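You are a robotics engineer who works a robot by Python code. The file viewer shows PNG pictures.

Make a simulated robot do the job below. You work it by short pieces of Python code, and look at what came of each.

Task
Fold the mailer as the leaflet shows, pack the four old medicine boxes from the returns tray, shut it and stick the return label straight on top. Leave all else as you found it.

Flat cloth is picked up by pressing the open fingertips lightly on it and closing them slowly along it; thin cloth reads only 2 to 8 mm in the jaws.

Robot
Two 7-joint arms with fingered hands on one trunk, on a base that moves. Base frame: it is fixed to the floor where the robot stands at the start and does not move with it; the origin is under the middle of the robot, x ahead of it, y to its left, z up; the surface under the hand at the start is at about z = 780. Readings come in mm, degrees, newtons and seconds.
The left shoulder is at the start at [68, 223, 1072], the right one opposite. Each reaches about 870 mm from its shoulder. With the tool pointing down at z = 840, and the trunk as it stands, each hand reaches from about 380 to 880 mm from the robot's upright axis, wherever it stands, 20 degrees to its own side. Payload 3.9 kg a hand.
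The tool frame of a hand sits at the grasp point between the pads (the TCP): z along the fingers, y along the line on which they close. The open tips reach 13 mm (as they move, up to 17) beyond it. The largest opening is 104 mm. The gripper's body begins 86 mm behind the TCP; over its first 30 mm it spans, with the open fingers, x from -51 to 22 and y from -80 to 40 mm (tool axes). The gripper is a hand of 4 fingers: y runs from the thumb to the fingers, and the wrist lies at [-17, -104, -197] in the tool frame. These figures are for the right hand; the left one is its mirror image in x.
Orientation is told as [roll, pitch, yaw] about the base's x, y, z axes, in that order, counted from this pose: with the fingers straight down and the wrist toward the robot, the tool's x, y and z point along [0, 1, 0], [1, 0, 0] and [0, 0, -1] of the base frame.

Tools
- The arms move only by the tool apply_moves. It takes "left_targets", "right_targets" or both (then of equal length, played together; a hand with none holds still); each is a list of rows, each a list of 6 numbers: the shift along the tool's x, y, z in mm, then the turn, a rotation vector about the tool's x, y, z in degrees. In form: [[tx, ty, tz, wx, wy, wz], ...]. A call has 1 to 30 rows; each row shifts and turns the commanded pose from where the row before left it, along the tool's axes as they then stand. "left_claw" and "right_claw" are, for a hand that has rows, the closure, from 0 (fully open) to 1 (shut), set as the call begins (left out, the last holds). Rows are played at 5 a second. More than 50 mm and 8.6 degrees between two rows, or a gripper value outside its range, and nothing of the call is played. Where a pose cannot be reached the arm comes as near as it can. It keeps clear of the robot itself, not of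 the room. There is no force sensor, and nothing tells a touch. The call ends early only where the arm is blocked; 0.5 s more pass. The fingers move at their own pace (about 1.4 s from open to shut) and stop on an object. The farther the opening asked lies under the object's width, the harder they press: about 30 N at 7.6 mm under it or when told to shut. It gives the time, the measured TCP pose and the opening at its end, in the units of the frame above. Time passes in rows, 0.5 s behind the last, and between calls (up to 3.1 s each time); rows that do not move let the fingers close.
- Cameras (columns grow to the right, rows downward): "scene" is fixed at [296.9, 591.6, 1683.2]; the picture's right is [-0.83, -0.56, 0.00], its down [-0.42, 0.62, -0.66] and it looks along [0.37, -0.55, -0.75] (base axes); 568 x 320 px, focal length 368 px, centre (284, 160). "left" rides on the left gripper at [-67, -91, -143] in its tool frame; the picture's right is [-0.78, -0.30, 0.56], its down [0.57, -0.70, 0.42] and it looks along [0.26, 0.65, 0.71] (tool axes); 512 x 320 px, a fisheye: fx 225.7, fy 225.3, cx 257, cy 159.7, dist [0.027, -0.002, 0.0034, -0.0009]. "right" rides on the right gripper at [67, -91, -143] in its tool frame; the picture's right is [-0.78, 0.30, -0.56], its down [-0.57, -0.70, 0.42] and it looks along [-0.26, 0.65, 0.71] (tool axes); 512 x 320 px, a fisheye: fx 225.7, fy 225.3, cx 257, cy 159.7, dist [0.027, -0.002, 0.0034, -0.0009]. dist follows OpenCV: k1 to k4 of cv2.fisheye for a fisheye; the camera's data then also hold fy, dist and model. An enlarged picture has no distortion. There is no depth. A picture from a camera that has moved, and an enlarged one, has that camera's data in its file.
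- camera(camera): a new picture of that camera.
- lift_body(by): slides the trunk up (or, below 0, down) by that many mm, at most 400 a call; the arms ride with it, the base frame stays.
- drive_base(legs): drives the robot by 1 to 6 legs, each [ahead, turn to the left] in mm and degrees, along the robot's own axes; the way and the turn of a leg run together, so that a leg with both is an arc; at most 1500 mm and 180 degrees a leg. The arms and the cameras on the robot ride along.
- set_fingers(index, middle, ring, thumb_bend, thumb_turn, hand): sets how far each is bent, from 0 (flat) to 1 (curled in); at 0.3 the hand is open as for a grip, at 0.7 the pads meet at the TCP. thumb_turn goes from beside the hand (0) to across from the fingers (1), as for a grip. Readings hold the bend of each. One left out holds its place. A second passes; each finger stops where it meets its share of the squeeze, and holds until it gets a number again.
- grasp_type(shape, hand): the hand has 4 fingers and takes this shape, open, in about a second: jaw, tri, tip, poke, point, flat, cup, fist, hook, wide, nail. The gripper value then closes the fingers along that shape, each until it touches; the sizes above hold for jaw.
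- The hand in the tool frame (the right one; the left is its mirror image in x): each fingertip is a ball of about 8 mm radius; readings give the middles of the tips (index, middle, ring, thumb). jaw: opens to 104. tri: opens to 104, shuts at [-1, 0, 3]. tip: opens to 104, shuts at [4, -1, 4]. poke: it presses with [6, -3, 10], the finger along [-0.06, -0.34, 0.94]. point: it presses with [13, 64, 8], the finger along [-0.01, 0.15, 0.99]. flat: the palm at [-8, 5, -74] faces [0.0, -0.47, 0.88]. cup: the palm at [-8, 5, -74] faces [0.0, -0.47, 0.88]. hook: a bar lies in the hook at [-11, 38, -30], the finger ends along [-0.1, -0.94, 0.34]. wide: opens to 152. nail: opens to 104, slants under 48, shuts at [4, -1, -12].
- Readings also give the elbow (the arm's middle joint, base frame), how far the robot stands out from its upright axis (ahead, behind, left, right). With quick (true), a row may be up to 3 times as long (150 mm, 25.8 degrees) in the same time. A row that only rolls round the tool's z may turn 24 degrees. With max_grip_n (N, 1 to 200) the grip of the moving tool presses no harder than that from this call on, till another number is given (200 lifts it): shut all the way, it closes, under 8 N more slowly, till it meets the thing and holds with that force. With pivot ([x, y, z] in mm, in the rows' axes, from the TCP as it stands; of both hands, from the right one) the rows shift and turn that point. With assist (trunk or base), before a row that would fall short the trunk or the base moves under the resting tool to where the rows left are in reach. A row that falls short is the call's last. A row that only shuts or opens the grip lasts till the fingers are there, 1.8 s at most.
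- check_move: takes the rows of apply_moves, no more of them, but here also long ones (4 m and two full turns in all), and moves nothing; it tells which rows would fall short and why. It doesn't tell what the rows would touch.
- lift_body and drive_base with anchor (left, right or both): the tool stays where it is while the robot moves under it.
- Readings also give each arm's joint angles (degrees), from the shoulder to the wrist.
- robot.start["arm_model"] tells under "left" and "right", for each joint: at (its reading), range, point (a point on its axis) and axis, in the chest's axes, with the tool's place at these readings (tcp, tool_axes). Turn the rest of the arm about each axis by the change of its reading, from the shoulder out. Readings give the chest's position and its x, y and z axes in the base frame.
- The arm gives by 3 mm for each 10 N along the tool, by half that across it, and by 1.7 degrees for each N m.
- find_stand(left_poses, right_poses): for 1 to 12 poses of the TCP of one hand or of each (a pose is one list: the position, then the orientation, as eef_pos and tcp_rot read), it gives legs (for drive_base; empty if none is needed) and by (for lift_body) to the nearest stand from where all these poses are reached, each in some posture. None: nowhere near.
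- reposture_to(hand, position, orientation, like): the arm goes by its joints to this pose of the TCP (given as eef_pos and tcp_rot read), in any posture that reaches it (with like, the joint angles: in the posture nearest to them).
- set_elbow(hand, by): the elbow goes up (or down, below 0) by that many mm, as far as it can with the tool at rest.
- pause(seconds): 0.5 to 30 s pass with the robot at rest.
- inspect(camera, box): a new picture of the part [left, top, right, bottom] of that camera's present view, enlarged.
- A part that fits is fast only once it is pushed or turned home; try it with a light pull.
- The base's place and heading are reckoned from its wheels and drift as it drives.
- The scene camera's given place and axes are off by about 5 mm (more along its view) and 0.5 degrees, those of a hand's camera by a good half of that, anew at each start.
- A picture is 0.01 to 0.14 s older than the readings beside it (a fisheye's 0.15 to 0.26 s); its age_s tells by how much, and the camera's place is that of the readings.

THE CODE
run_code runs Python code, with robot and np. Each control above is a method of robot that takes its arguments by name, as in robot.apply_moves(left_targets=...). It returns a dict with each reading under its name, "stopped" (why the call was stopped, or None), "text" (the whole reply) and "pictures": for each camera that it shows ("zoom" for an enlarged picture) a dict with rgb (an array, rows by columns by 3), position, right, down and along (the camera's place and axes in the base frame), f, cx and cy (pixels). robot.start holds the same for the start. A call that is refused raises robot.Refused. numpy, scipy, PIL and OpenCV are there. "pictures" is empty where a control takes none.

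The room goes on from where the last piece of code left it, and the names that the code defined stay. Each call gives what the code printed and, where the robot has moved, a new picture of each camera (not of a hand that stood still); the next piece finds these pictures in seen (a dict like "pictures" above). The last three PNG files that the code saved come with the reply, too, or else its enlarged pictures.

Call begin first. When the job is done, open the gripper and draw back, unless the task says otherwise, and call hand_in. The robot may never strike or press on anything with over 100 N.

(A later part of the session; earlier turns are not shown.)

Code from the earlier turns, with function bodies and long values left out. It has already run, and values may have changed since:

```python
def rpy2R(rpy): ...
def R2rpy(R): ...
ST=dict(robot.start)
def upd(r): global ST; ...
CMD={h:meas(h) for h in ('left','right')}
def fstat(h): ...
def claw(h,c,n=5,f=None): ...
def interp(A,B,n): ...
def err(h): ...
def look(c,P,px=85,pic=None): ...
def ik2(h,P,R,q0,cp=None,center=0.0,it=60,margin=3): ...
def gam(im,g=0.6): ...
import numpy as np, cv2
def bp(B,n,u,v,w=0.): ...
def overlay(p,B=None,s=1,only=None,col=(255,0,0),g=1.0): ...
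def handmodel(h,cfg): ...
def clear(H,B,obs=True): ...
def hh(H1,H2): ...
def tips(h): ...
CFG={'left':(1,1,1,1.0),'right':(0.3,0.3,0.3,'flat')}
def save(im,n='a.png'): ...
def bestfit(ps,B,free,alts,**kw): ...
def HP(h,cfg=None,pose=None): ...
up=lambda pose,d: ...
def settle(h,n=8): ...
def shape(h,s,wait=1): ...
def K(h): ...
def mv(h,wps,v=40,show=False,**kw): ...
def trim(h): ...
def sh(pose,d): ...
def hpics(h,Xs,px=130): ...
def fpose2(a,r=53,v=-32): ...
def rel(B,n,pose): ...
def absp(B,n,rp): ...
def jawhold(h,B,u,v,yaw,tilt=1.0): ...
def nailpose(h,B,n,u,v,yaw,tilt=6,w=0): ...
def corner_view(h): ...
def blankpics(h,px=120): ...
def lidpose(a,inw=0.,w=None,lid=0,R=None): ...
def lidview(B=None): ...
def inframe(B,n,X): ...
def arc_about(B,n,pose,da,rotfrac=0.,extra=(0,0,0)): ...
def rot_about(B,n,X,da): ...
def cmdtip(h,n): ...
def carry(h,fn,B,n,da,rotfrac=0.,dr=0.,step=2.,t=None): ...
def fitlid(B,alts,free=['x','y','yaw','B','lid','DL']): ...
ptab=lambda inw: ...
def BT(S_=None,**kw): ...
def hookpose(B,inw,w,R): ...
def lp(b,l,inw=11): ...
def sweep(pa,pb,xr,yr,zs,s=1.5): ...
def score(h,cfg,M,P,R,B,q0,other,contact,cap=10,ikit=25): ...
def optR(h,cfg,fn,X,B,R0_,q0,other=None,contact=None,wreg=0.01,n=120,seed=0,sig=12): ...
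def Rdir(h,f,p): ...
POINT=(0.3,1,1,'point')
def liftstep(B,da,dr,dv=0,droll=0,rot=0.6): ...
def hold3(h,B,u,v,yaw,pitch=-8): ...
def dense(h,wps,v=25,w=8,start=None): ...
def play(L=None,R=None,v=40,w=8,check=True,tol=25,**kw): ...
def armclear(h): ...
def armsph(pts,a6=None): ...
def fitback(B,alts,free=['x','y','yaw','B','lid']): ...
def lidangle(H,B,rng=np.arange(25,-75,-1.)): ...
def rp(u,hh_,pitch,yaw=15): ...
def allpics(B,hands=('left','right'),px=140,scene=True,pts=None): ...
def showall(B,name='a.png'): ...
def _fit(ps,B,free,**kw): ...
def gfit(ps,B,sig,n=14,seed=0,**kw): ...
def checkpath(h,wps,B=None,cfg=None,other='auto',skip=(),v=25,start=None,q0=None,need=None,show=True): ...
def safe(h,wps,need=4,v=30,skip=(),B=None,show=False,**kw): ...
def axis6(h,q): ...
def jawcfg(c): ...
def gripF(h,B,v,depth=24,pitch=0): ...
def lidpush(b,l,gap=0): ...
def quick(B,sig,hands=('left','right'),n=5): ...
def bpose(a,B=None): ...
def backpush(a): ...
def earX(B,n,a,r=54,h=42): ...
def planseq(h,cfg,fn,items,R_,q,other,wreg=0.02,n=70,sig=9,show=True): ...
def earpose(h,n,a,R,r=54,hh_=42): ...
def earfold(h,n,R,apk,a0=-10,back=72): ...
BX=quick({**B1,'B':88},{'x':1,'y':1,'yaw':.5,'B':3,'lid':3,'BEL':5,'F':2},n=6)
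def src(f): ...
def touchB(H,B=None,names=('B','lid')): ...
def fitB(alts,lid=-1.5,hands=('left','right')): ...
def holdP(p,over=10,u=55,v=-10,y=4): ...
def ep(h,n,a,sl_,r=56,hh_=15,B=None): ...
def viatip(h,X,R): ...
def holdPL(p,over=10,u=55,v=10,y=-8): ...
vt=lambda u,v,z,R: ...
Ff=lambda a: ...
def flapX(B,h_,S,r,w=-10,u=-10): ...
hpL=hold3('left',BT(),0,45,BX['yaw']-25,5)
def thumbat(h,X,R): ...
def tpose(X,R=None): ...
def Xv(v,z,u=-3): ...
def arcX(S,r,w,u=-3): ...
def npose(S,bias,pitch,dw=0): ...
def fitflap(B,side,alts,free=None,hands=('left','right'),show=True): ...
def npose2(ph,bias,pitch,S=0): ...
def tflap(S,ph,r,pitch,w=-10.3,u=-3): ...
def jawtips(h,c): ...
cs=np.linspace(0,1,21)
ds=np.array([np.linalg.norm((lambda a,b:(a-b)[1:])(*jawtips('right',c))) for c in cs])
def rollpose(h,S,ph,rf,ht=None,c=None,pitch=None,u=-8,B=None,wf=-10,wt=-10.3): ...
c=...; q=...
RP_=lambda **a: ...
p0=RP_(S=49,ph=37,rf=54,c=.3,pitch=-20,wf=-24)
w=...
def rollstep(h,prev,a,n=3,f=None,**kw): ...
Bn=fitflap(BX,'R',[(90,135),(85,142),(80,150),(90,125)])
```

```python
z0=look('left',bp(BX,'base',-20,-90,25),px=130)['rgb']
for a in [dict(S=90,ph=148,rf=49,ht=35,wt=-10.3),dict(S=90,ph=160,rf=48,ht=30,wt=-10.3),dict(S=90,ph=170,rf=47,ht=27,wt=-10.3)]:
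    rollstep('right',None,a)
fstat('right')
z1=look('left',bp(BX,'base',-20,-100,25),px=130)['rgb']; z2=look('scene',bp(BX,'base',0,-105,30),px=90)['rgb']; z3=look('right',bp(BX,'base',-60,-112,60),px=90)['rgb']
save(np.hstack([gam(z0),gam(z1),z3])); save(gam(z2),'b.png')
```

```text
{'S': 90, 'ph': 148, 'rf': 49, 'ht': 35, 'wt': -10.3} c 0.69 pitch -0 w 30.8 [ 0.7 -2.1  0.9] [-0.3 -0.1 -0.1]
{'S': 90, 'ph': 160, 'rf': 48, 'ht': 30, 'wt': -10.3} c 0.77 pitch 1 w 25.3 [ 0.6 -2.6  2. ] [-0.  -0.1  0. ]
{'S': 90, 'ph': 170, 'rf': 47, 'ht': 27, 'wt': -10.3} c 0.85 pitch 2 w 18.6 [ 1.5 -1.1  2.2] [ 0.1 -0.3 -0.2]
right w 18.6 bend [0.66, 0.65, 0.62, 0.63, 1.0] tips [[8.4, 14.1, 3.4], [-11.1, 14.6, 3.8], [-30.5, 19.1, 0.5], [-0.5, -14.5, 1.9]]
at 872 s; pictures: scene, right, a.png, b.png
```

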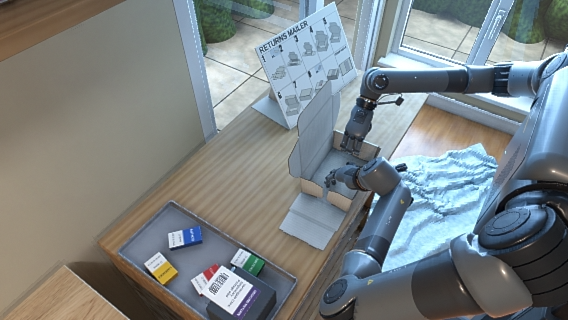

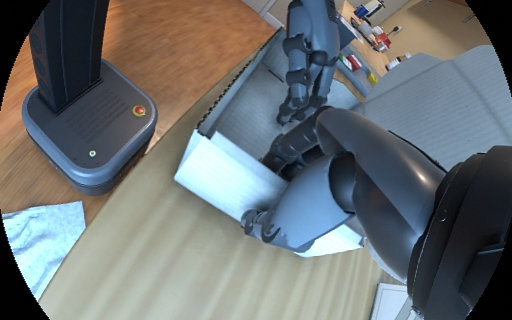

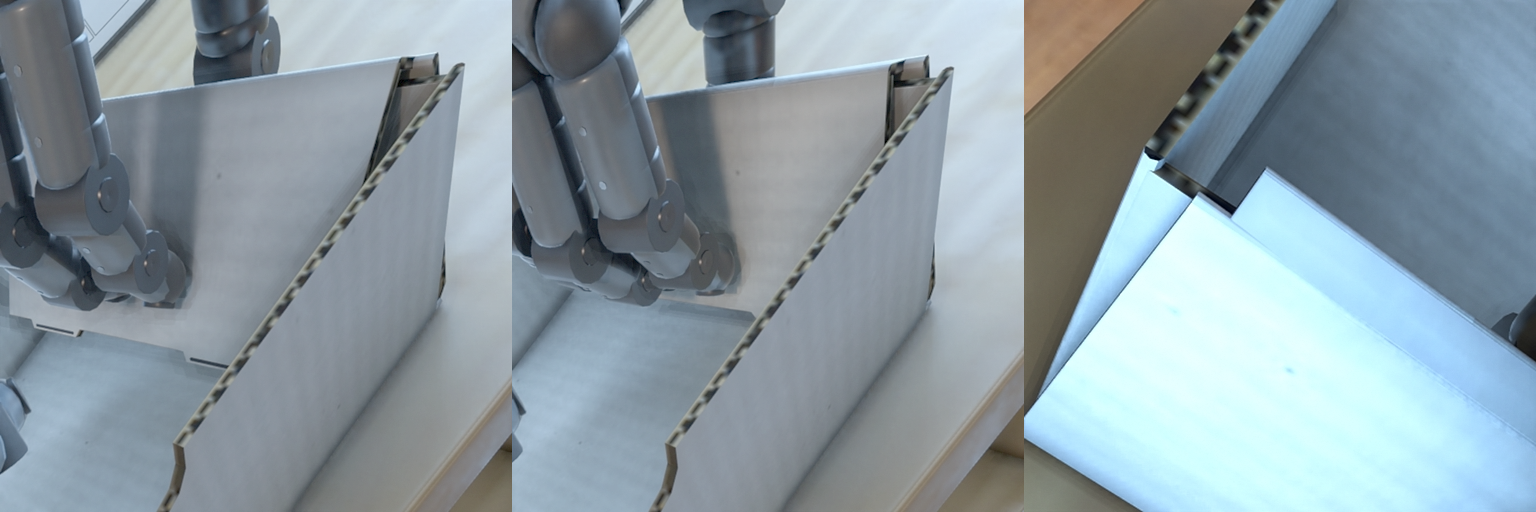

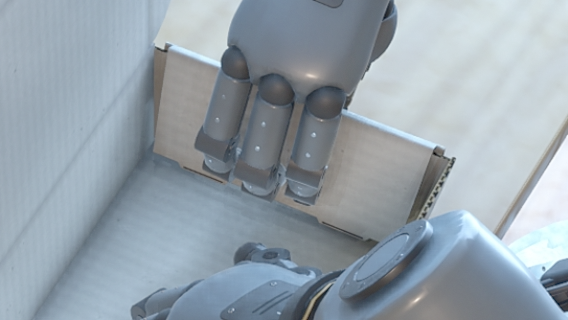

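```python
rollstep('right',None,dict(S=90,ph=178,rf=46,ht=25,wt=-10.3),f=10); fstat('right')
za=look('scene',bp(BX,'base',0,-105,20),px=75)['rgb']
claw('right',1.0,n=6,f=10); fstat('right'); print(err('right'))
zb=look('scene',bp(BX,'base',0,-105,20),px=75)['rgb']
z1=look('left',bp(BX,'base',-20,-100,25),px=110)['rgb']; z3=look('right',bp(BX,'base',-60,-112,60),px=90)['rgb']
save(np.hstack([gam(z1),z3])); save(np.hstack([gam(za),gam(zb)]),'b.png')
```

```text
{'S': 90, 'ph': 178, 'rf': 46, 'ht': 25, 'wt': -10.3} c 0.91 pitch 1 w 14.5 [-0.2 -2.5  1.3] [-0.3 -0.  -0.2]
right w 14.5 bend [0.7, 0.68, 0.62, 0.64, 1.0] tips [[7.4, 11.0, 1.8], [-11.0, 11.9, 2.5], [-30.5, 19.1, 0.5], [0.9, -11.4, 1.3]]
right w 14.7 bend [0.7, 0.69, 0.62, 0.64, 1.0] tips [[7.4, 11.0, 1.8], [-11.0, 10.3, 1.6], [-30.5, 19.1, 0.5], [0.9, -11.4, 1.3]]
(array([-0.2, -2.5,  1.2]), array([-0.3, -0.1, -0.2]))
at 875 s; pictures: scene, right, a.png, b.png
```

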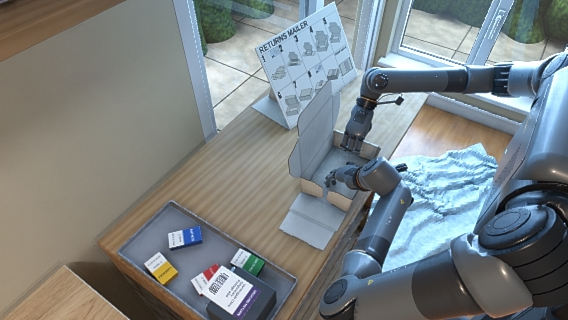

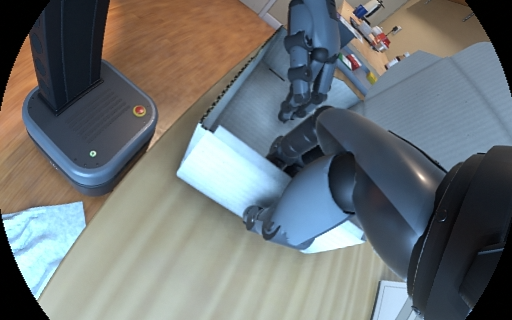

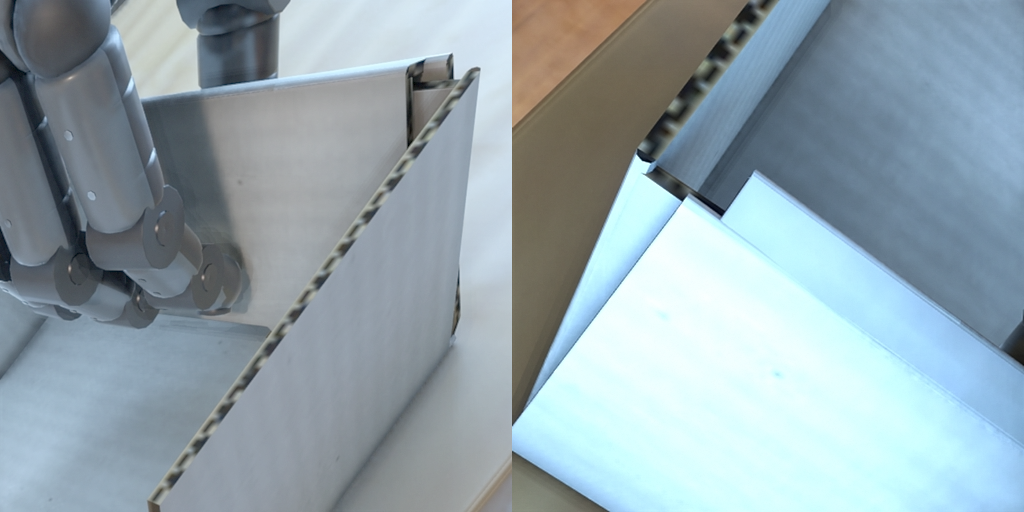

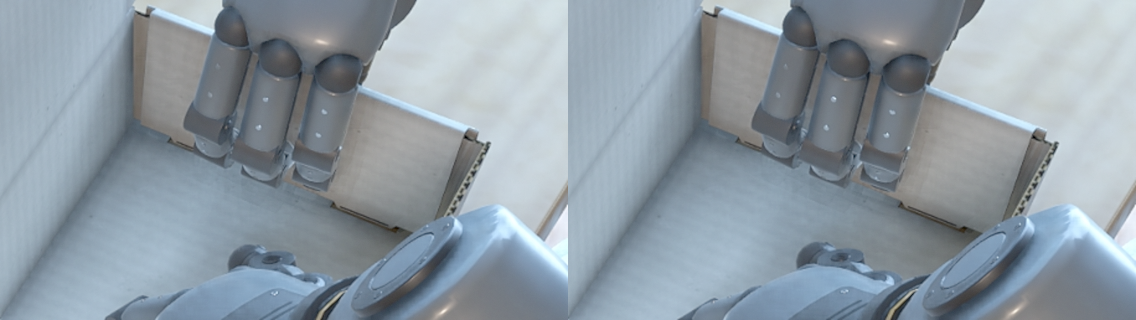

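```python
claw('right',0.68,n=6); upd(robot.pause(seconds=1)); fstat('right'); CFG['right']=jawcfg(0.68)
zb=look('scene',bp(BX,'base',0,-105,20),px=75)['rgb']
z1=look('left',bp(BX,'base',-20,-100,25),px=110)['rgb']; z3=look('right',bp(BX,'base',-60,-112,60),px=90)['rgb']
save(np.hstack([gam(z1),z3])); save(gam(zb),'b.png')
```

```text
right w 33.5 bend [0.57, 0.58, 0.57, 0.57, 1.0] tips [[8.7, 23.9, 3.8], [-10.9, 24.2, 3.7], [-32.2, 25.2, 1.1], [-0.6, -25.8, 3.5]]
at 878 s; pictures: scene, right, a.png, b.png
```

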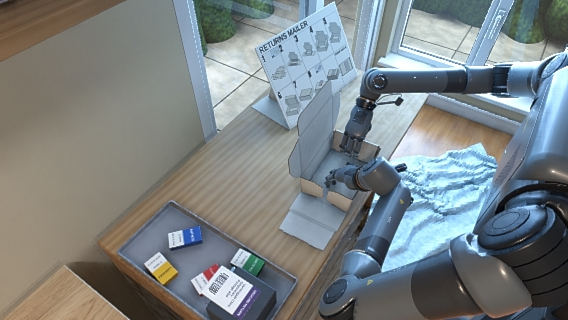

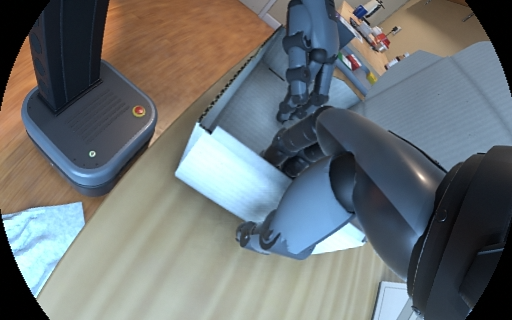

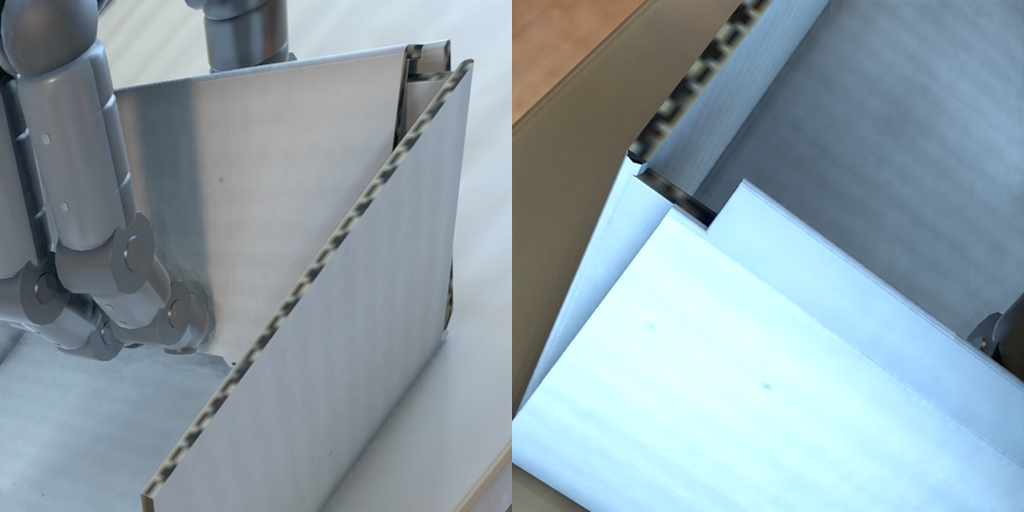

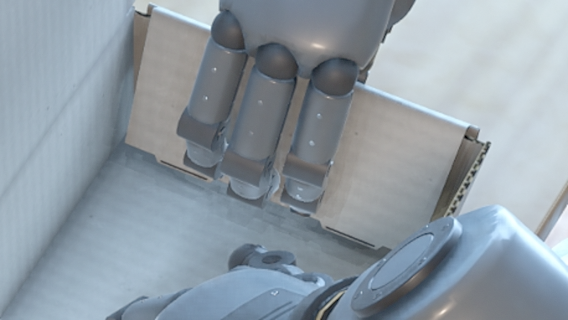

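```python
def tabview(side='R'):
    sg=-1 if side=='R' else 1
    return look('scene',bp(BX,'base',-8,sg*109,22),px=62)['rgb']
P0=CMD['right']
mv('right',[up(P0,4)],v=3)
claw('right',1.0,n=6,f=20); CFG['right']=jawcfg(0.93); fstat('right'); z0=tabview()
ims=[z0]
for d in (0,-3,-6):
    mv('right',[up(P0,d)],v=2); e=err('right'); print(d,np.round(e[0],1),np.round(e[1],1),np.round(tips('right')[:,2],1),ST['right_gripper_width']); ims.append(tabview())
save(np.vstack([np.hstack([gam(i) for i in ims[:2]]),np.hstack([gam(i) for i in ims[2:]])]))
z1=look('left',bp(BX,'base',-30,-108,35),px=90)['rgb']; z3=look('right',bp(BX,'base',-66,-112,66),px=60)['rgb']
save(np.hstack([gam(z1),z3]),'b.png')
```

```text
right w 15.5 bend [0.67, 0.65, 0.65, 0.75, 1.0] tips [[7.8, 14.2, 2.4], [-10.2, 15.3, 2.7], [-31.6, 15.8, -0.4], [0.1, -6.6, 0.2]]
0 [ 1.4 -5.1  1.3] [-0.3 -0.2 -0.3] [807.3 807.1 809.7 810.1] 14.6
-3 [ 1.3 -4.8  3.8] [-0.2 -0.3 -0.2] [807.3 807.9 809.3 809.5] 15.0
-6 [ 1.5 -4.6  6.3] [-0.3 -0.4 -0.1] [806.8 807.4 808.8 809.1] 14.9
at 885 s; pictures: scene, right, a.png, b.png
```

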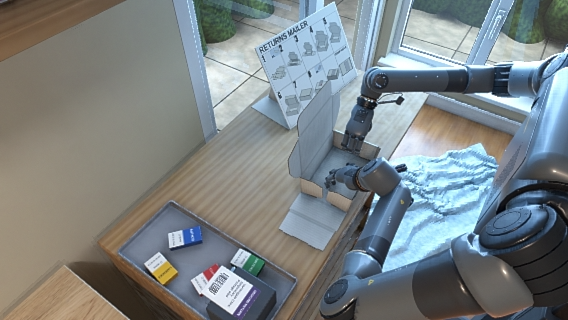

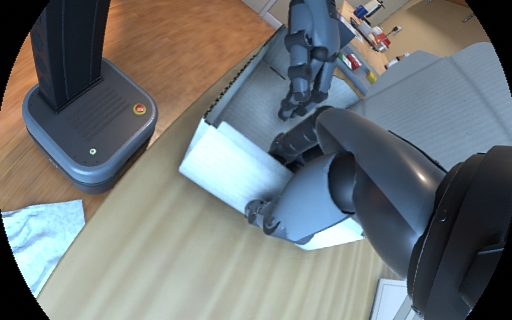

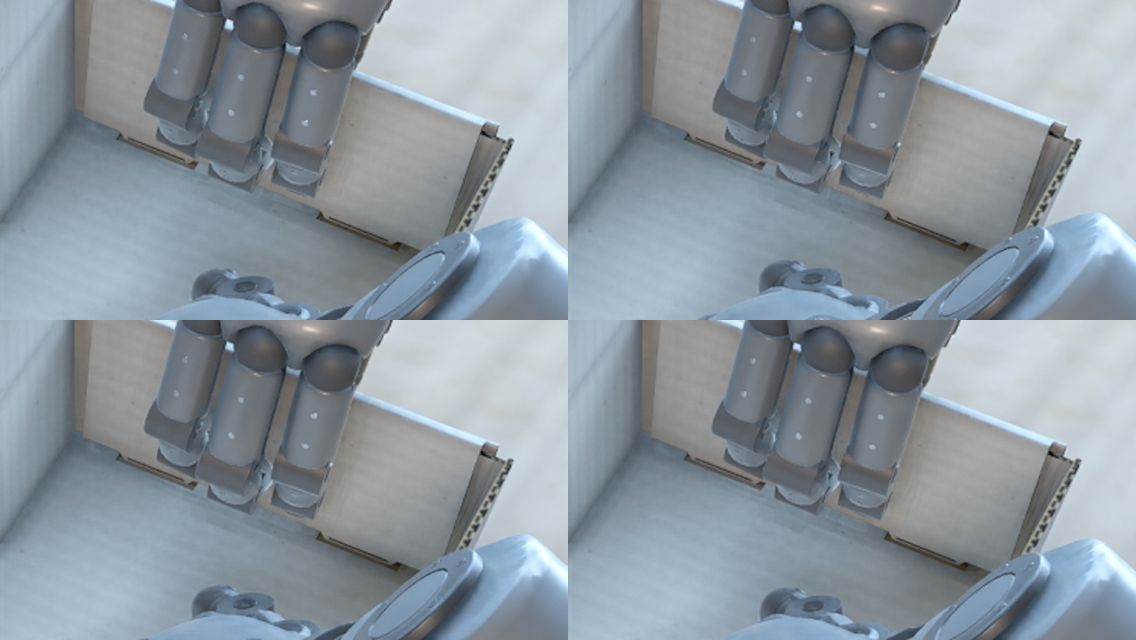

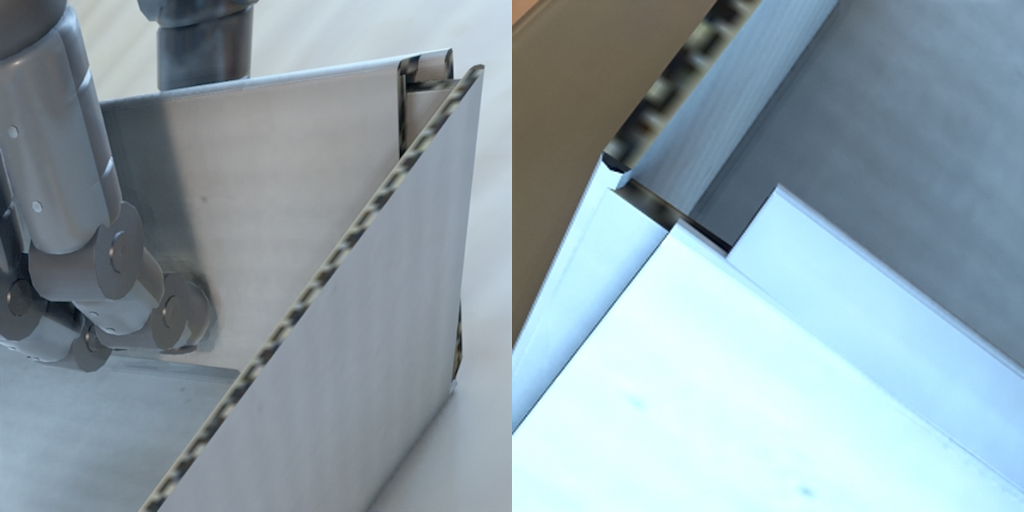

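```python
ims=[]
mv('right',[sh(up(P0,-4),[0,1.5,0])],v=2)
claw('right',1.0,n=4,f=8); fstat('right'); ims.append(tabview()); print(err('right'))
claw('right',1.0,n=4,f=3); fstat('right'); ims.append(tabview()); print(err('right'))
claw('right',0.85,n=5); fstat('right'); ims.append(tabview()); print(err('right'))
claw('right',0.72,n=5); fstat('right'); ims.append(tabview()); CFG['right']=jawcfg(0.72)
save(np.vstack([np.hstack([gam(i) for i in ims[:2]]),np.hstack([gam(i) for i in ims[2:]])]))
```

```text
right w 16.2 bend [0.65, 0.65, 0.65, 0.66, 1.0] tips [[8.0, 16.9, 2.3], [-11.3, 16.1, 2.7], [-31.0, 15.1, 0.1], [0.6, -9.4, 1.8]]
(array([ 1.8, -5.1,  3.2]), array([-0.3, -0.4, -0.2]))
right w 17.6 bend [0.61, 0.63, 0.64, 0.66, 1.0] tips [[8.8, 19.8, 3.2], [-11.6, 18.0, 3.6], [-31.0, 15.9, -0.3], [-0.1, -10.6, 1.8]]
(array([ 1.1, -2.6,  0.6]), array([-0.2, -0.3, -0.2]))
right w 18.1 bend [0.6, 0.63, 0.64, 0.66, 1.0] tips [[9.5, 20.9, 3.3], [-11.6, 18.0, 3.6], [-31.0, 15.9, -0.3], [-0.1, -10.6, 1.8]]
(array([ 1.1, -2.5,  0.2]), array([-0.2, -0.3, -0.2]))
right w 30.7 bend [0.59, 0.58, 0.59, 0.58, 1.0] tips [[9.4, 21.9, 4.3], [-10.9, 22.7, 4.1], [-30.8, 22.0, -0.3], [0.2, -24.3, 3.6]]
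at 892 s; pictures: scene, right, a.png
```

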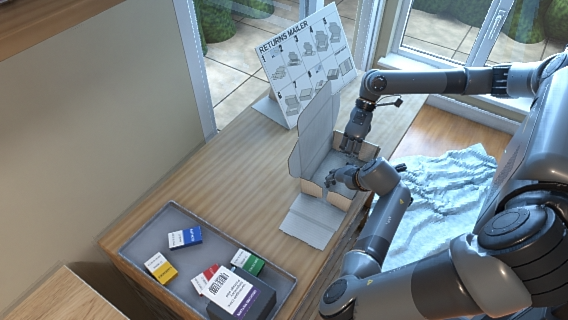

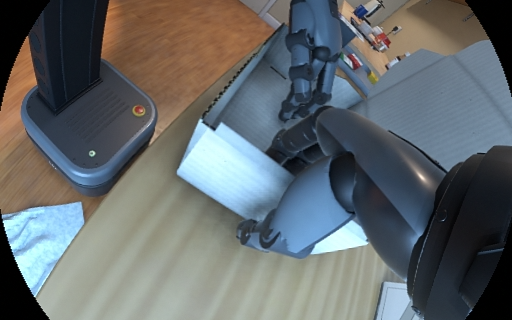

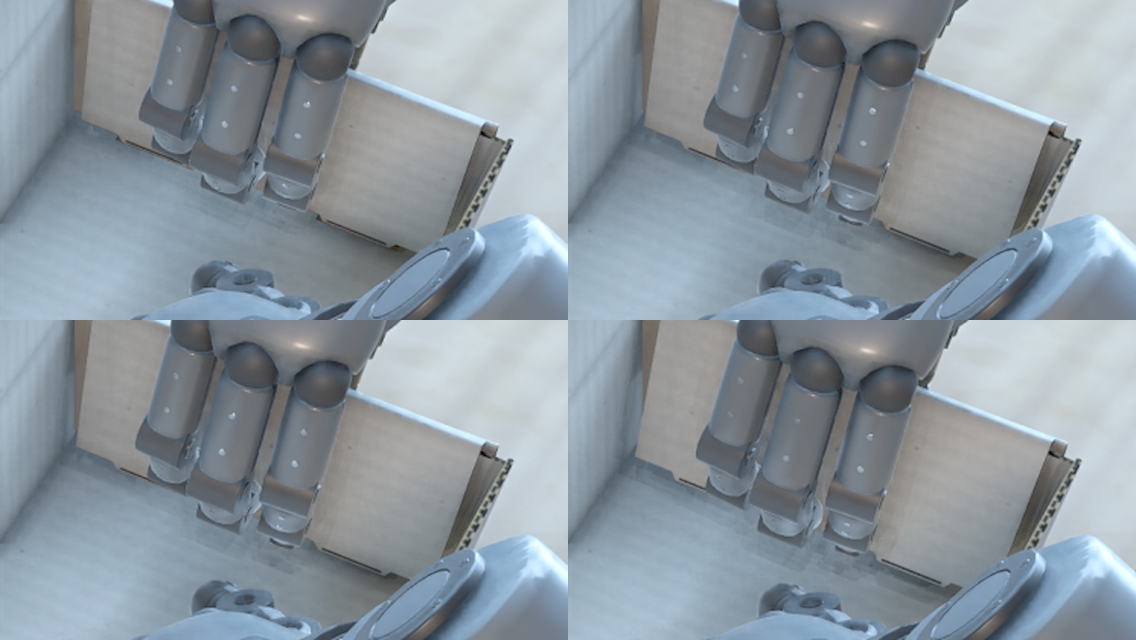

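```python
mv('right',[sh(up(P0,1),[0,1.5,0])],v=2)
claw('right',1.0,n=7,f=8); fstat('right'); CFG['right']=jawcfg(0.9)
b0={**BX,'x':563.8,'y':-108.8,'yaw':3.5,'SR':90,'RR':75,'IR':105}
ps=allpics(b0)
Bn=bestfit(ps,b0,['x','y','yaw','F','B','SR','RR','IR'],[{'RR':r,'IR':180-r} for r in (55,70,85)],rng=6)
pa=look('left',bp(b0,'base',-72,-112,66),px=45); pb=look('right',bp(b0,'base',-72,-112,66),px=45); pc=look('scene',bp(b0,'base',-60,-110,35),px=50); pd=look('scene',bp(b0,'base',60,-110,35),px=50)
only=['SR','RR','IR','F','base']
save(np.hstack([overlay(pa,Bn,1.3,only=only),overlay(pb,Bn,1.3,only=only)])); save(np.hstack([overlay(pc,Bn,1.3,only=only,g=.7),overlay(pd,Bn,1.3,only=only,g=.7)]),'b.png')
```

```text
right w 19.7 bend [0.63, 0.62, 0.62, 0.64, 1.0] tips [[8.3, 17.7, 2.8], [-10.2, 19.3, 3.0], [-31.3, 19.3, 0.0], [0.5, -11.6, 2.6]]
fit {'x': 565.77, 'y': -107.94, 'yaw': 3.83, 'F': 82.96, 'B': 84.72, 'SR': 91.02, 'RR': 46.33, 'IR': 123.61} med res 0.48 {'T': 63, 'BER': 2, 'SR': 25, 'IR': 32, 'DR': 28, 'F': 89, 'FEL': 49, 'BEL': 46, 'SL': 22, 'DL': 61, 'FER': 9, 'base': 37, 'IL': 61}
at 896 s; pictures: scene, right, a.png, b.png
```

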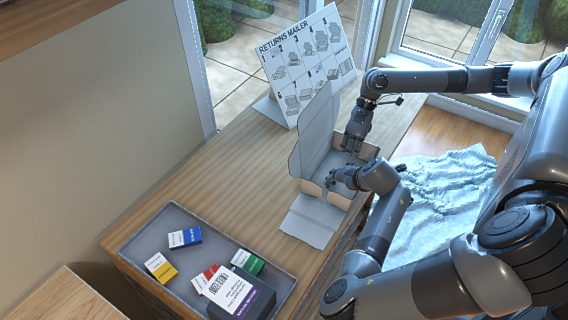

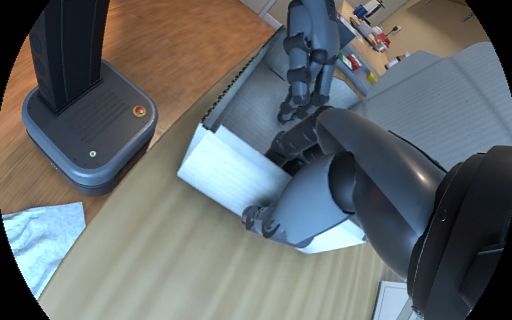

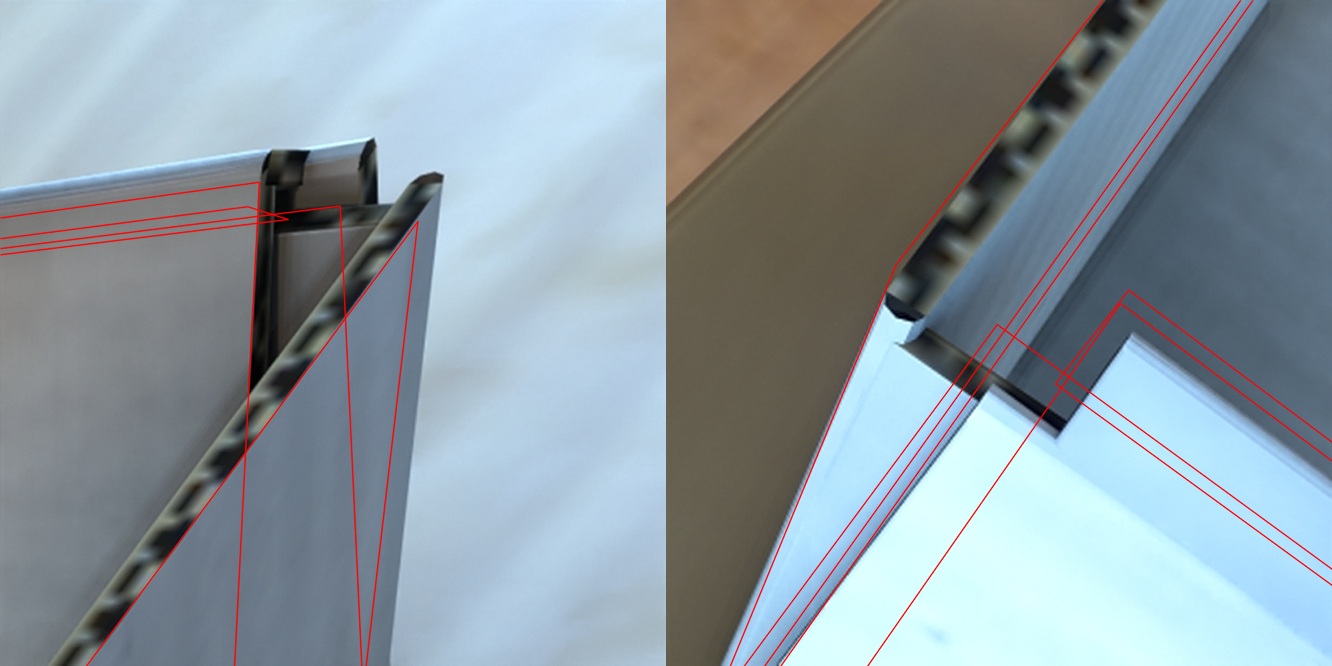

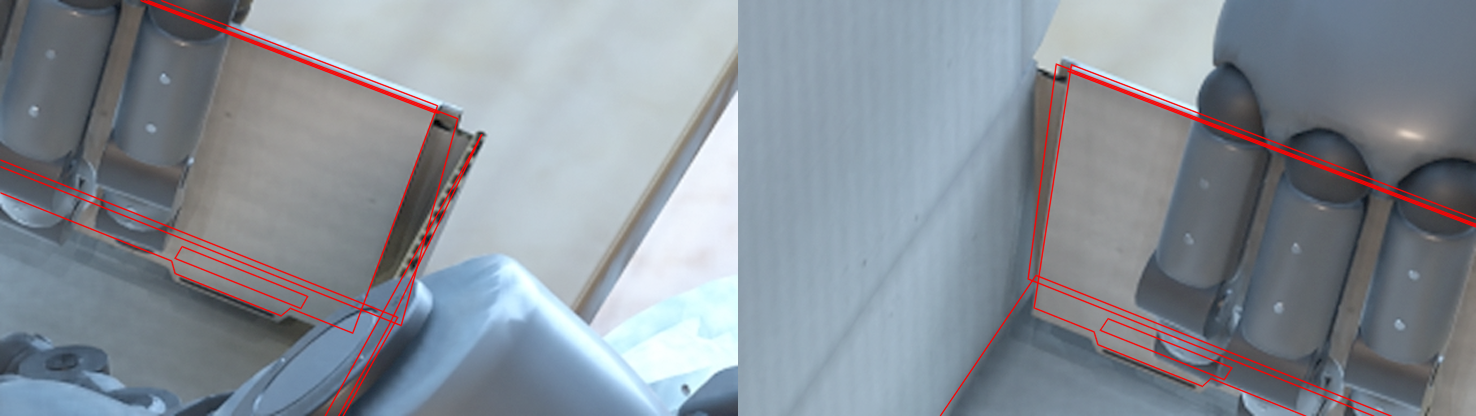

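```python
BX.update(x=564.5,y=-108.6,yaw=3.7,SR=90,RR=65,IR=110)
def pinchpose(h,pitch,ht=26,u=-8,s=112.6):
    sg=-1 if h=='right' else 1; R=rpy2R([0,pitch,BX['yaw']-sg*90]); return bp(BT(),'base',u,sg*s,ht)-R@np.array([0,0,2.5]),R
claw('right',0.78,n=4); 
mv('right',[pinchpose('right',-4),pinchpose('right',-10)],v=5,w=3,show=True)
claw('right',1.0,n=7,f=14); fstat('right'); print(err('right'))
def stripview(): return look('left',bp(BX,'base',-72,-112,62),px=45)['rgb']
ims=[tabview()]; sv=[stripview()]
for pt in (-3,4,11):
    mv('right',[pinchpose('right',pt)],v=3,w=2); e=err('right'); print(pt,np.round(e[0],1),np.round(e[1],1),ST['right_gripper_width'],ST['right_fingertips']); ims.append(tabview()); sv.append(stripview())
save(np.vstack([np.hstack([gam(i) for i in ims[:2]]),np.hstack([gam(i) for i in ims[2:]])]))
save(np.hstack([gam(s[40:400,60:440]) for s in sv]),'b.png')
```

```text
right at [ 563.6 -222.3  810.6] [  0.  -10.1  93.4] err [-0.2 -0.4 -0.2] [ 0.1  0.  -0.3] q [ 15.  51. -25.  92.  98. -74. -80.]
right w 13.8 bend [0.68, 0.67, 0.66, 0.66, 1.0] tips [[8.8, 12.5, 3.1], [-10.4, 13.9, 3.2], [-30.7, 13.6, -0.4], [-0.4, -7.4, 0.5]]
(array([ 0.8, -2.3, -1.1]), array([-0.2,  0.1, -0.2]))
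-3 [ 0.7 -2.4 -0.7] [ 0.  -0.3 -0.1] 12.1 [[7.4, 11.8, 3.3], [-11.4, 12.6, 2.2], [-31.1, 13.9, -1.1], [0.7, -8.6, 2.5]]
4 [ 1.  -2.3 -0.1] [ 0.1  0.  -0. ] 11.3 [[7.8, 11.8, 0.9], [-11.4, 12.6, 2.2], [-31.1, 13.9, -1.1], [-0.1, -9.0, 1.6]]
11 [ 0.1 -0.9 -0.1] [ 0.2 -0.2 -0.2] 11.3 [[7.8, 11.8, 0.9], [-11.4, 12.6, 2.2], [-31.4, 12.6, -0.5], [-0.1, -9.0, 1.6]]
at 904 s; pictures: scene, right, a.png, b.png
```

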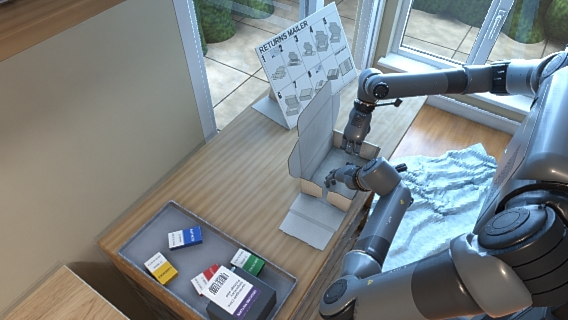

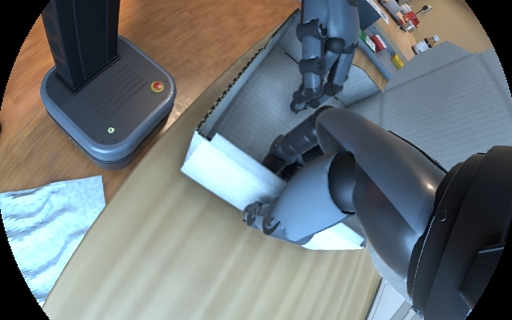

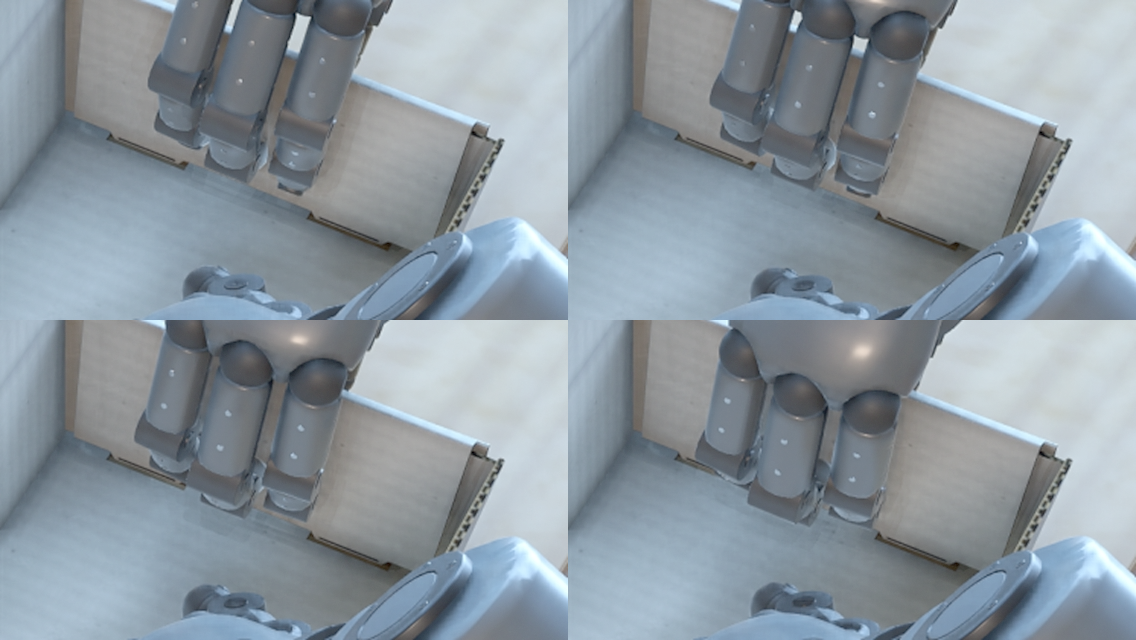

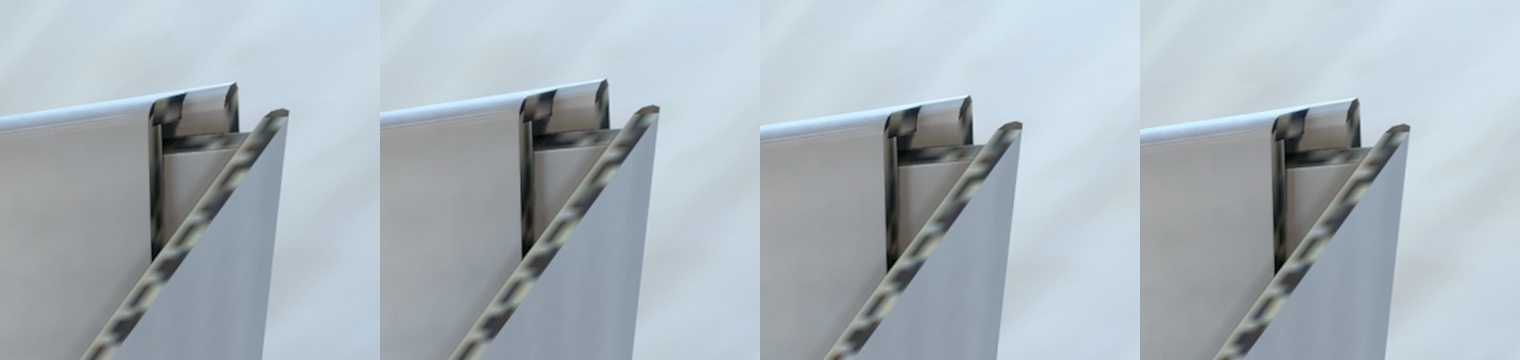

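```python
ims=[];sv=[]
for f,pt,ht in ((10,13,25),(8,15,24),(6.5,17,23),(5,18,22)):
    claw('right',1.0,n=3,f=f); mv('right',[pinchpose('right',pt,ht)],v=3,w=2); e=err('right'); print(f,pt,np.round(e[0],1),np.round(e[1],1),ST['right_gripper_width'],ST['right_fingertips']); ims.append(tabview()); sv.append(stripview())
save(np.vstack([np.hstack([gam(i) for i in ims[:2]]),np.hstack([gam(i) for i in ims[2:]])]))
save(np.hstack([gam(s[40:400,60:440]) for s in sv]),'b.png')
```

```text
10 13 [ 0.2 -0.8  1.3] [ 0.2 -0.2 -0.3] 9.2 [[8.0, 13.1, 3.4], [-11.4, 12.6, 2.2], [-31.4, 12.6, -0.5], [-0.1, -9.0, 1.6]]
8 15 [ 0.9 -2.5  1.1] [ 0.2 -0.3 -0.3] 10.7 [[8.0, 13.2, 2.6], [-11.2, 13.6, 3.1], [-31.4, 12.6, -0.5], [-0.4, -10.3, 1.8]]
6.5 17 [ 1.4 -0.6  1.8] [ 0.1 -0.1 -0.3] 10.8 [[8.3, 13.3, 4.1], [-11.2, 13.6, 3.1], [-31.0, 13.4, -1.4], [-0.4, -10.3, 1.8]]
5 18 [0.3 0.  0.2] [-0.1 -0.1 -0.3] 10.9 [[8.8, 13.0, 3.2], [-11.1, 13.6, 2.8], [-31.2, 12.9, -0.1], [0.2, -11.3, 3.2]]
at 912 s; pictures: scene, right, a.png, b.png
```

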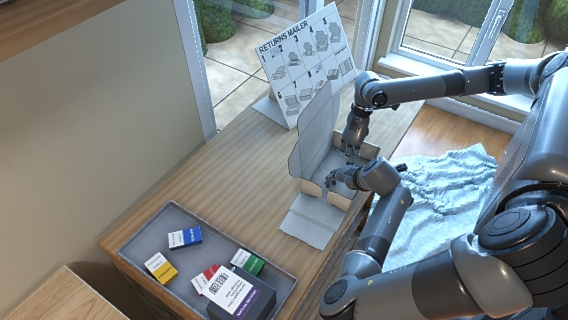

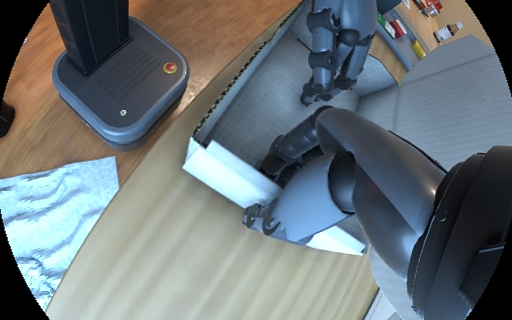

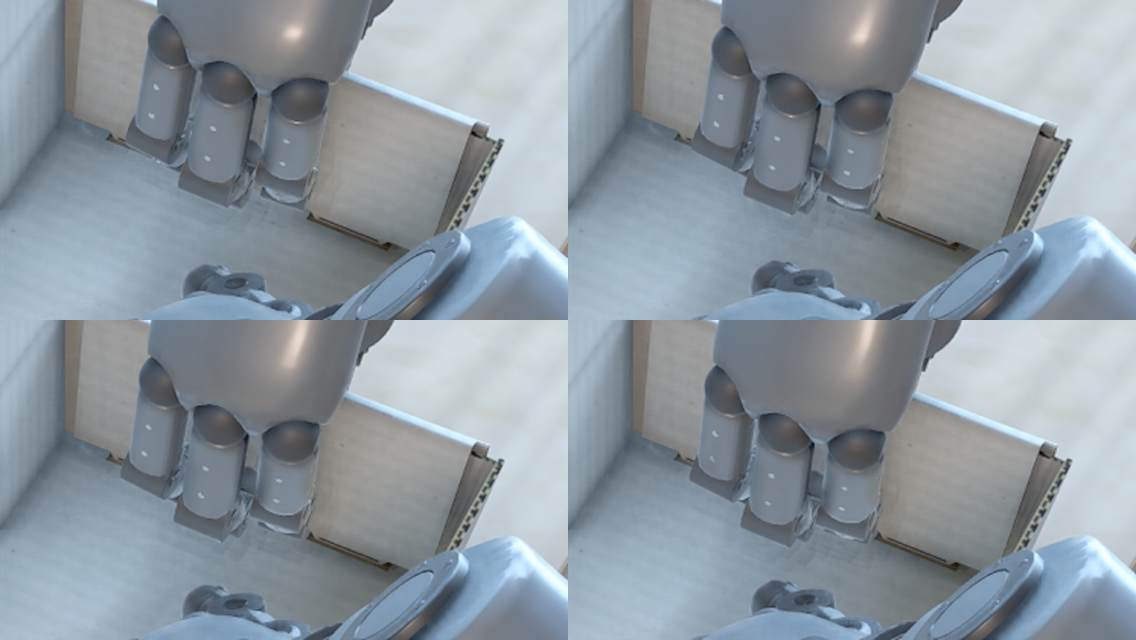

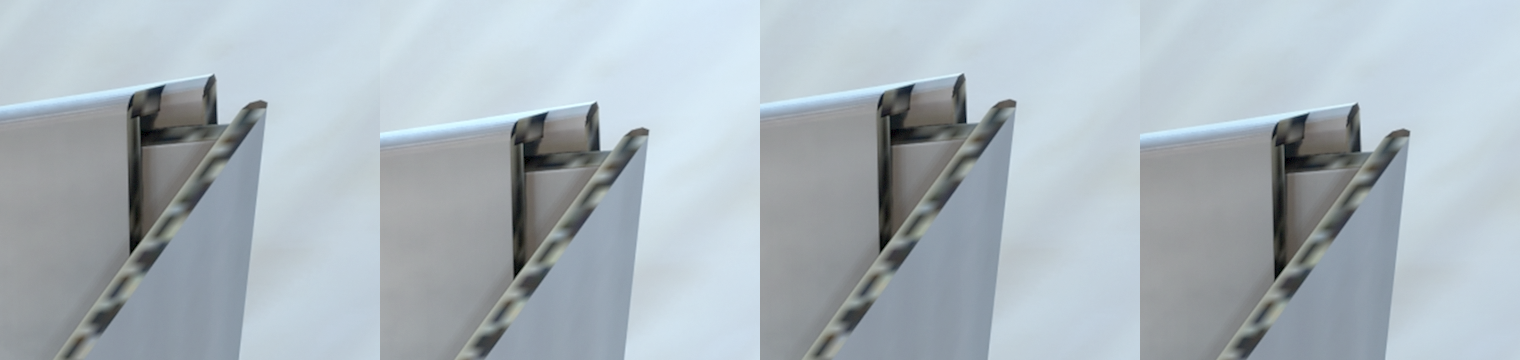

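```python
ims=[];sv=[]
for c,f in ((1.0,3),(1.0,1.5),(0.84,8),(0.7,8)):
    claw('right',c,n=5,f=f); e=err('right'); print(c,f,np.round(e[0],1),np.round(e[1],1),ST['right_gripper_width'],ST['right_fingertips']); ims.append(tabview()); sv.append(stripview())
CFG['right']=jawcfg(0.7)
save(np.vstack([np.hstack([gam(i) for i in ims[:2]]),np.hstack([gam(i) for i in ims[2:]])]))
save(np.hstack([gam(s[40:400,60:440]) for s in sv]),'b.png')
```

```text
1.0 3 [0.2 0.  0.3] [-0.1 -0.  -0.1] 12.1 [[8.3, 13.9, 3.6], [-11.1, 14.7, 2.7], [-31.2, 12.9, -0.1], [0.2, -11.3, 3.2]]
1.0 1.5 [ 0.2 -0.1  0.2] [-0.1 -0.  -0.1] 9.2 [[9.0, 15.7, 4.0], [-10.4, 15.2, 3.7], [-31.2, 12.9, -0.1], [-0.4, -12.0, 3.1]]
0.84 8 [-0.   0.2  0.1] [-0.2 -0.1 -0.3] 15.3 [[8.9, 16.1, 4.5], [-11.3, 17.0, 3.5], [-31.3, 16.1, 0.8], [0.3, -16.5, 3.1]]
0.7 8 [ 0.6 -0.1 -0.7] [-0.2 -0.1 -0.3] 30.1 [[8.8, 22.5, 4.2], [-11.0, 23.6, 3.9], [-31.9, 22.9, 1.4], [0.0, -25.3, 3.4]]
at 918 s; pictures: scene, right, a.png, b.png
```

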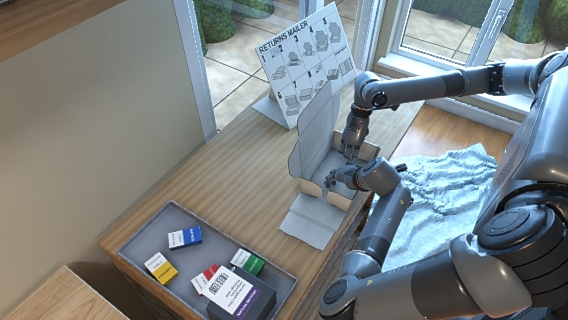

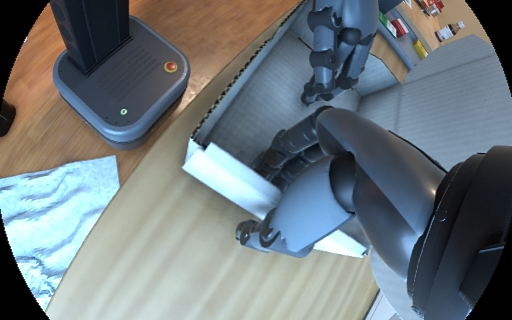

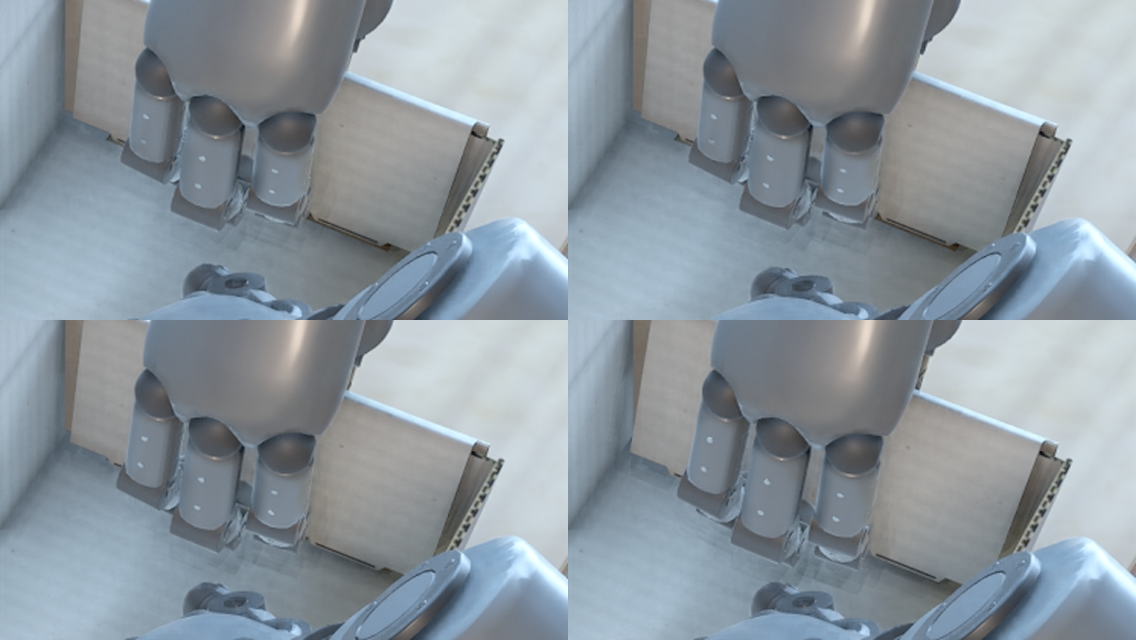

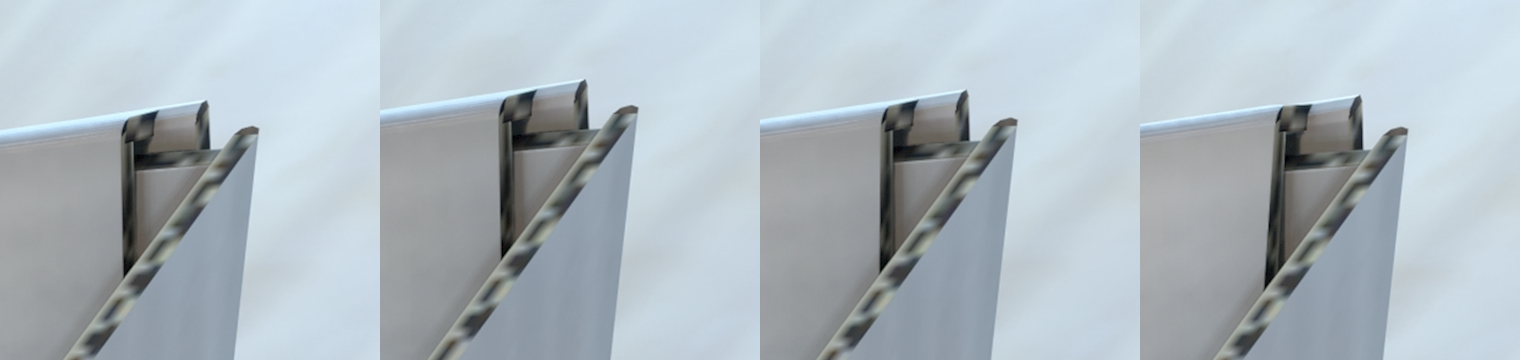

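```python
print(POINT, handmodel('left',POINT)['index'][-1], handmodel('left',POINT)['thumb'][-1])
BX.update(SR=90,RR=72,IR=108,FER=90,BER=90)
M=handmodel('left',POINT); q=np.array(ST['left_joint angles'])
for ur,ul in ((14,-45),(14,-55),(-8,-58)):
    HR=HP('right',jawcfg(0.9),pinchpose('right',0,26,u=ur))
    print('right clr',sorted([(round(d),a) for a,d in clear(HR,BT()).items() if a[1] in('B','lid','DR','F')])[:3])
    X=bp(BT(),'base',ul,-108.5,79.5)
    for r0 in ([0,10,-20],[-10,15,-50]):
        b=optR('left',POINT,'index',X,BT(),rpy2R(r0),q,other=HR,n=80,wreg=0.02,sig=9)
        print(ur,ul,'%.0f'%b[0],b[2],R2rpy(b[3]).round(),np.round(b[1]))
```

```text
(0.3, 1, 1, 'point') [-12.3  59.    3.3   8. ] [-18.   30.  -27.    8.5]
right clr [(23, ('palm', 'lid')), (24, ('palm', 'DR')), (24, ('ring', 'B'))]
14 -45 0 ((np.float64(10.9), 'index_tip', 'RR'), 32, np.float64(0.0), 26) [  0.  10. -20.] [ 45.   3. -77.  95.  18. -88.  74.]
14 -45 2 ((np.float64(10.9), 'index_tip', 'RR'), 25, np.float64(0.0), 37) [ -8.  12. -41.] [ 50.  14. -76. 100.  35. -71.  56.]
right clr [(23, ('palm', 'lid')), (24, ('palm', 'DR')), (24, ('ring', 'B'))]
14 -55 0 ((np.float64(10.9), 'index_tip', 'RR'), 42, np.float64(0.0), 25) [  0.  10. -20.] [ 44.   2. -78.  96.  17. -89.  74.]
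14 -55 0 ((np.float64(10.9), 'index_tip', 'RR'), 26, np.float64(0.0), 37) [ -7.  15. -47.] [ 54.  14. -76.  99.  42. -72.  50.]
right clr [(45, ('palm', 'DR')), (45, ('palm', 'lid')), (46, ('ring', 'B'))]
-8 -58 0 ((np.float64(10.9), 'index_tip', 'RR'), 25, np.float64(0.0), 24) [  0.   8. -18.] [ 41.   1. -79.  96.  11. -90.  75.]
-8 -58 6 ((np.float64(10.9), 'index_tip', 'RR'), 25, np.float64(0.0), 35) [ -0.   4. -38.] [ 43.  12. -80. 103.  15. -75.  60.]
at 918 s; pictures: none, as the robot has not moved
```

```python
mv('right',[pinchpose('right',10,24,u=3),pinchpose('right',2,25,u=14)],v=5,w=3)
claw('right',1.0,n=7,f=13); fstat('right'); CFG['right']=jawcfg(0.92); i0=tabview()
claw('right',1.0,n=4,f=5); print(err('right')); i1=tabview()
mv('left',[up(hpL,10)],v=6)
c=CMD['left']; safe('left',[up(c,40),sh(c,[10,10,95])],need=4,v=20,show=True)
shape('left','point'); CFG['left']=POINT; fstat('left')
b0={**BX}
Bn=quick(b0,dict(x=1,y=1,yaw=1,F=1,B=1),n=2); showall(Bn)
save(np.hstack([gam(i0),gam(i1),gam(tabview())]),'b.png')
```

```text
right w 12.5 bend [0.65, 0.64, 0.64, 0.73, 1.0] tips [[8.3, 15.0, 3.9], [-11.1, 17.1, 2.3], [-30.8, 16.2, 0.2], [-0.1, -5.5, 2.0]]
(array([ 0.2, -2.5,  0.8]), array([-0.1, -0.2, -0.2]))
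left path: ik 0.0 margin 24 j2 27 hh 63 | middle/base 23@0 ring/base 25@0 index/base 25@0 middle/table 25@0 ring/table 27@0 of 6
left at [513.3 -47.6 904.9] [ -3.6   5.3 -20.8] err [-0.3 -0.1  0. ] [ 0.   0.3 -0.1] q [ 39.  33. -72. 122.  19. -81.  70.]
left w 96.0 bend [0.3, 1.0, 1.0, 1.0, 0.86] tips [[-12.4, 62.0, -0.4], [10.5, -7.3, -55.9], [29.6, -10.4, -60.7], [-18.2, 29.8, -25.2]]
fit {'x': 567.25, 'y': -107.32, 'yaw': 3.88, 'F': 83.75, 'B': 84.78} med res 0.40 {'T': 62, 'BER': 3, 'SR': 24, 'IR': 18, 'DR': 29, 'FEL': 96, 'BEL': 91, 'SL': 37, 'DL': 58, 'IL': 89, 'base': 65, 'F': 80, 'FER': 5}
at 930 s; pictures: scene, right, left, a.png, b.png
```

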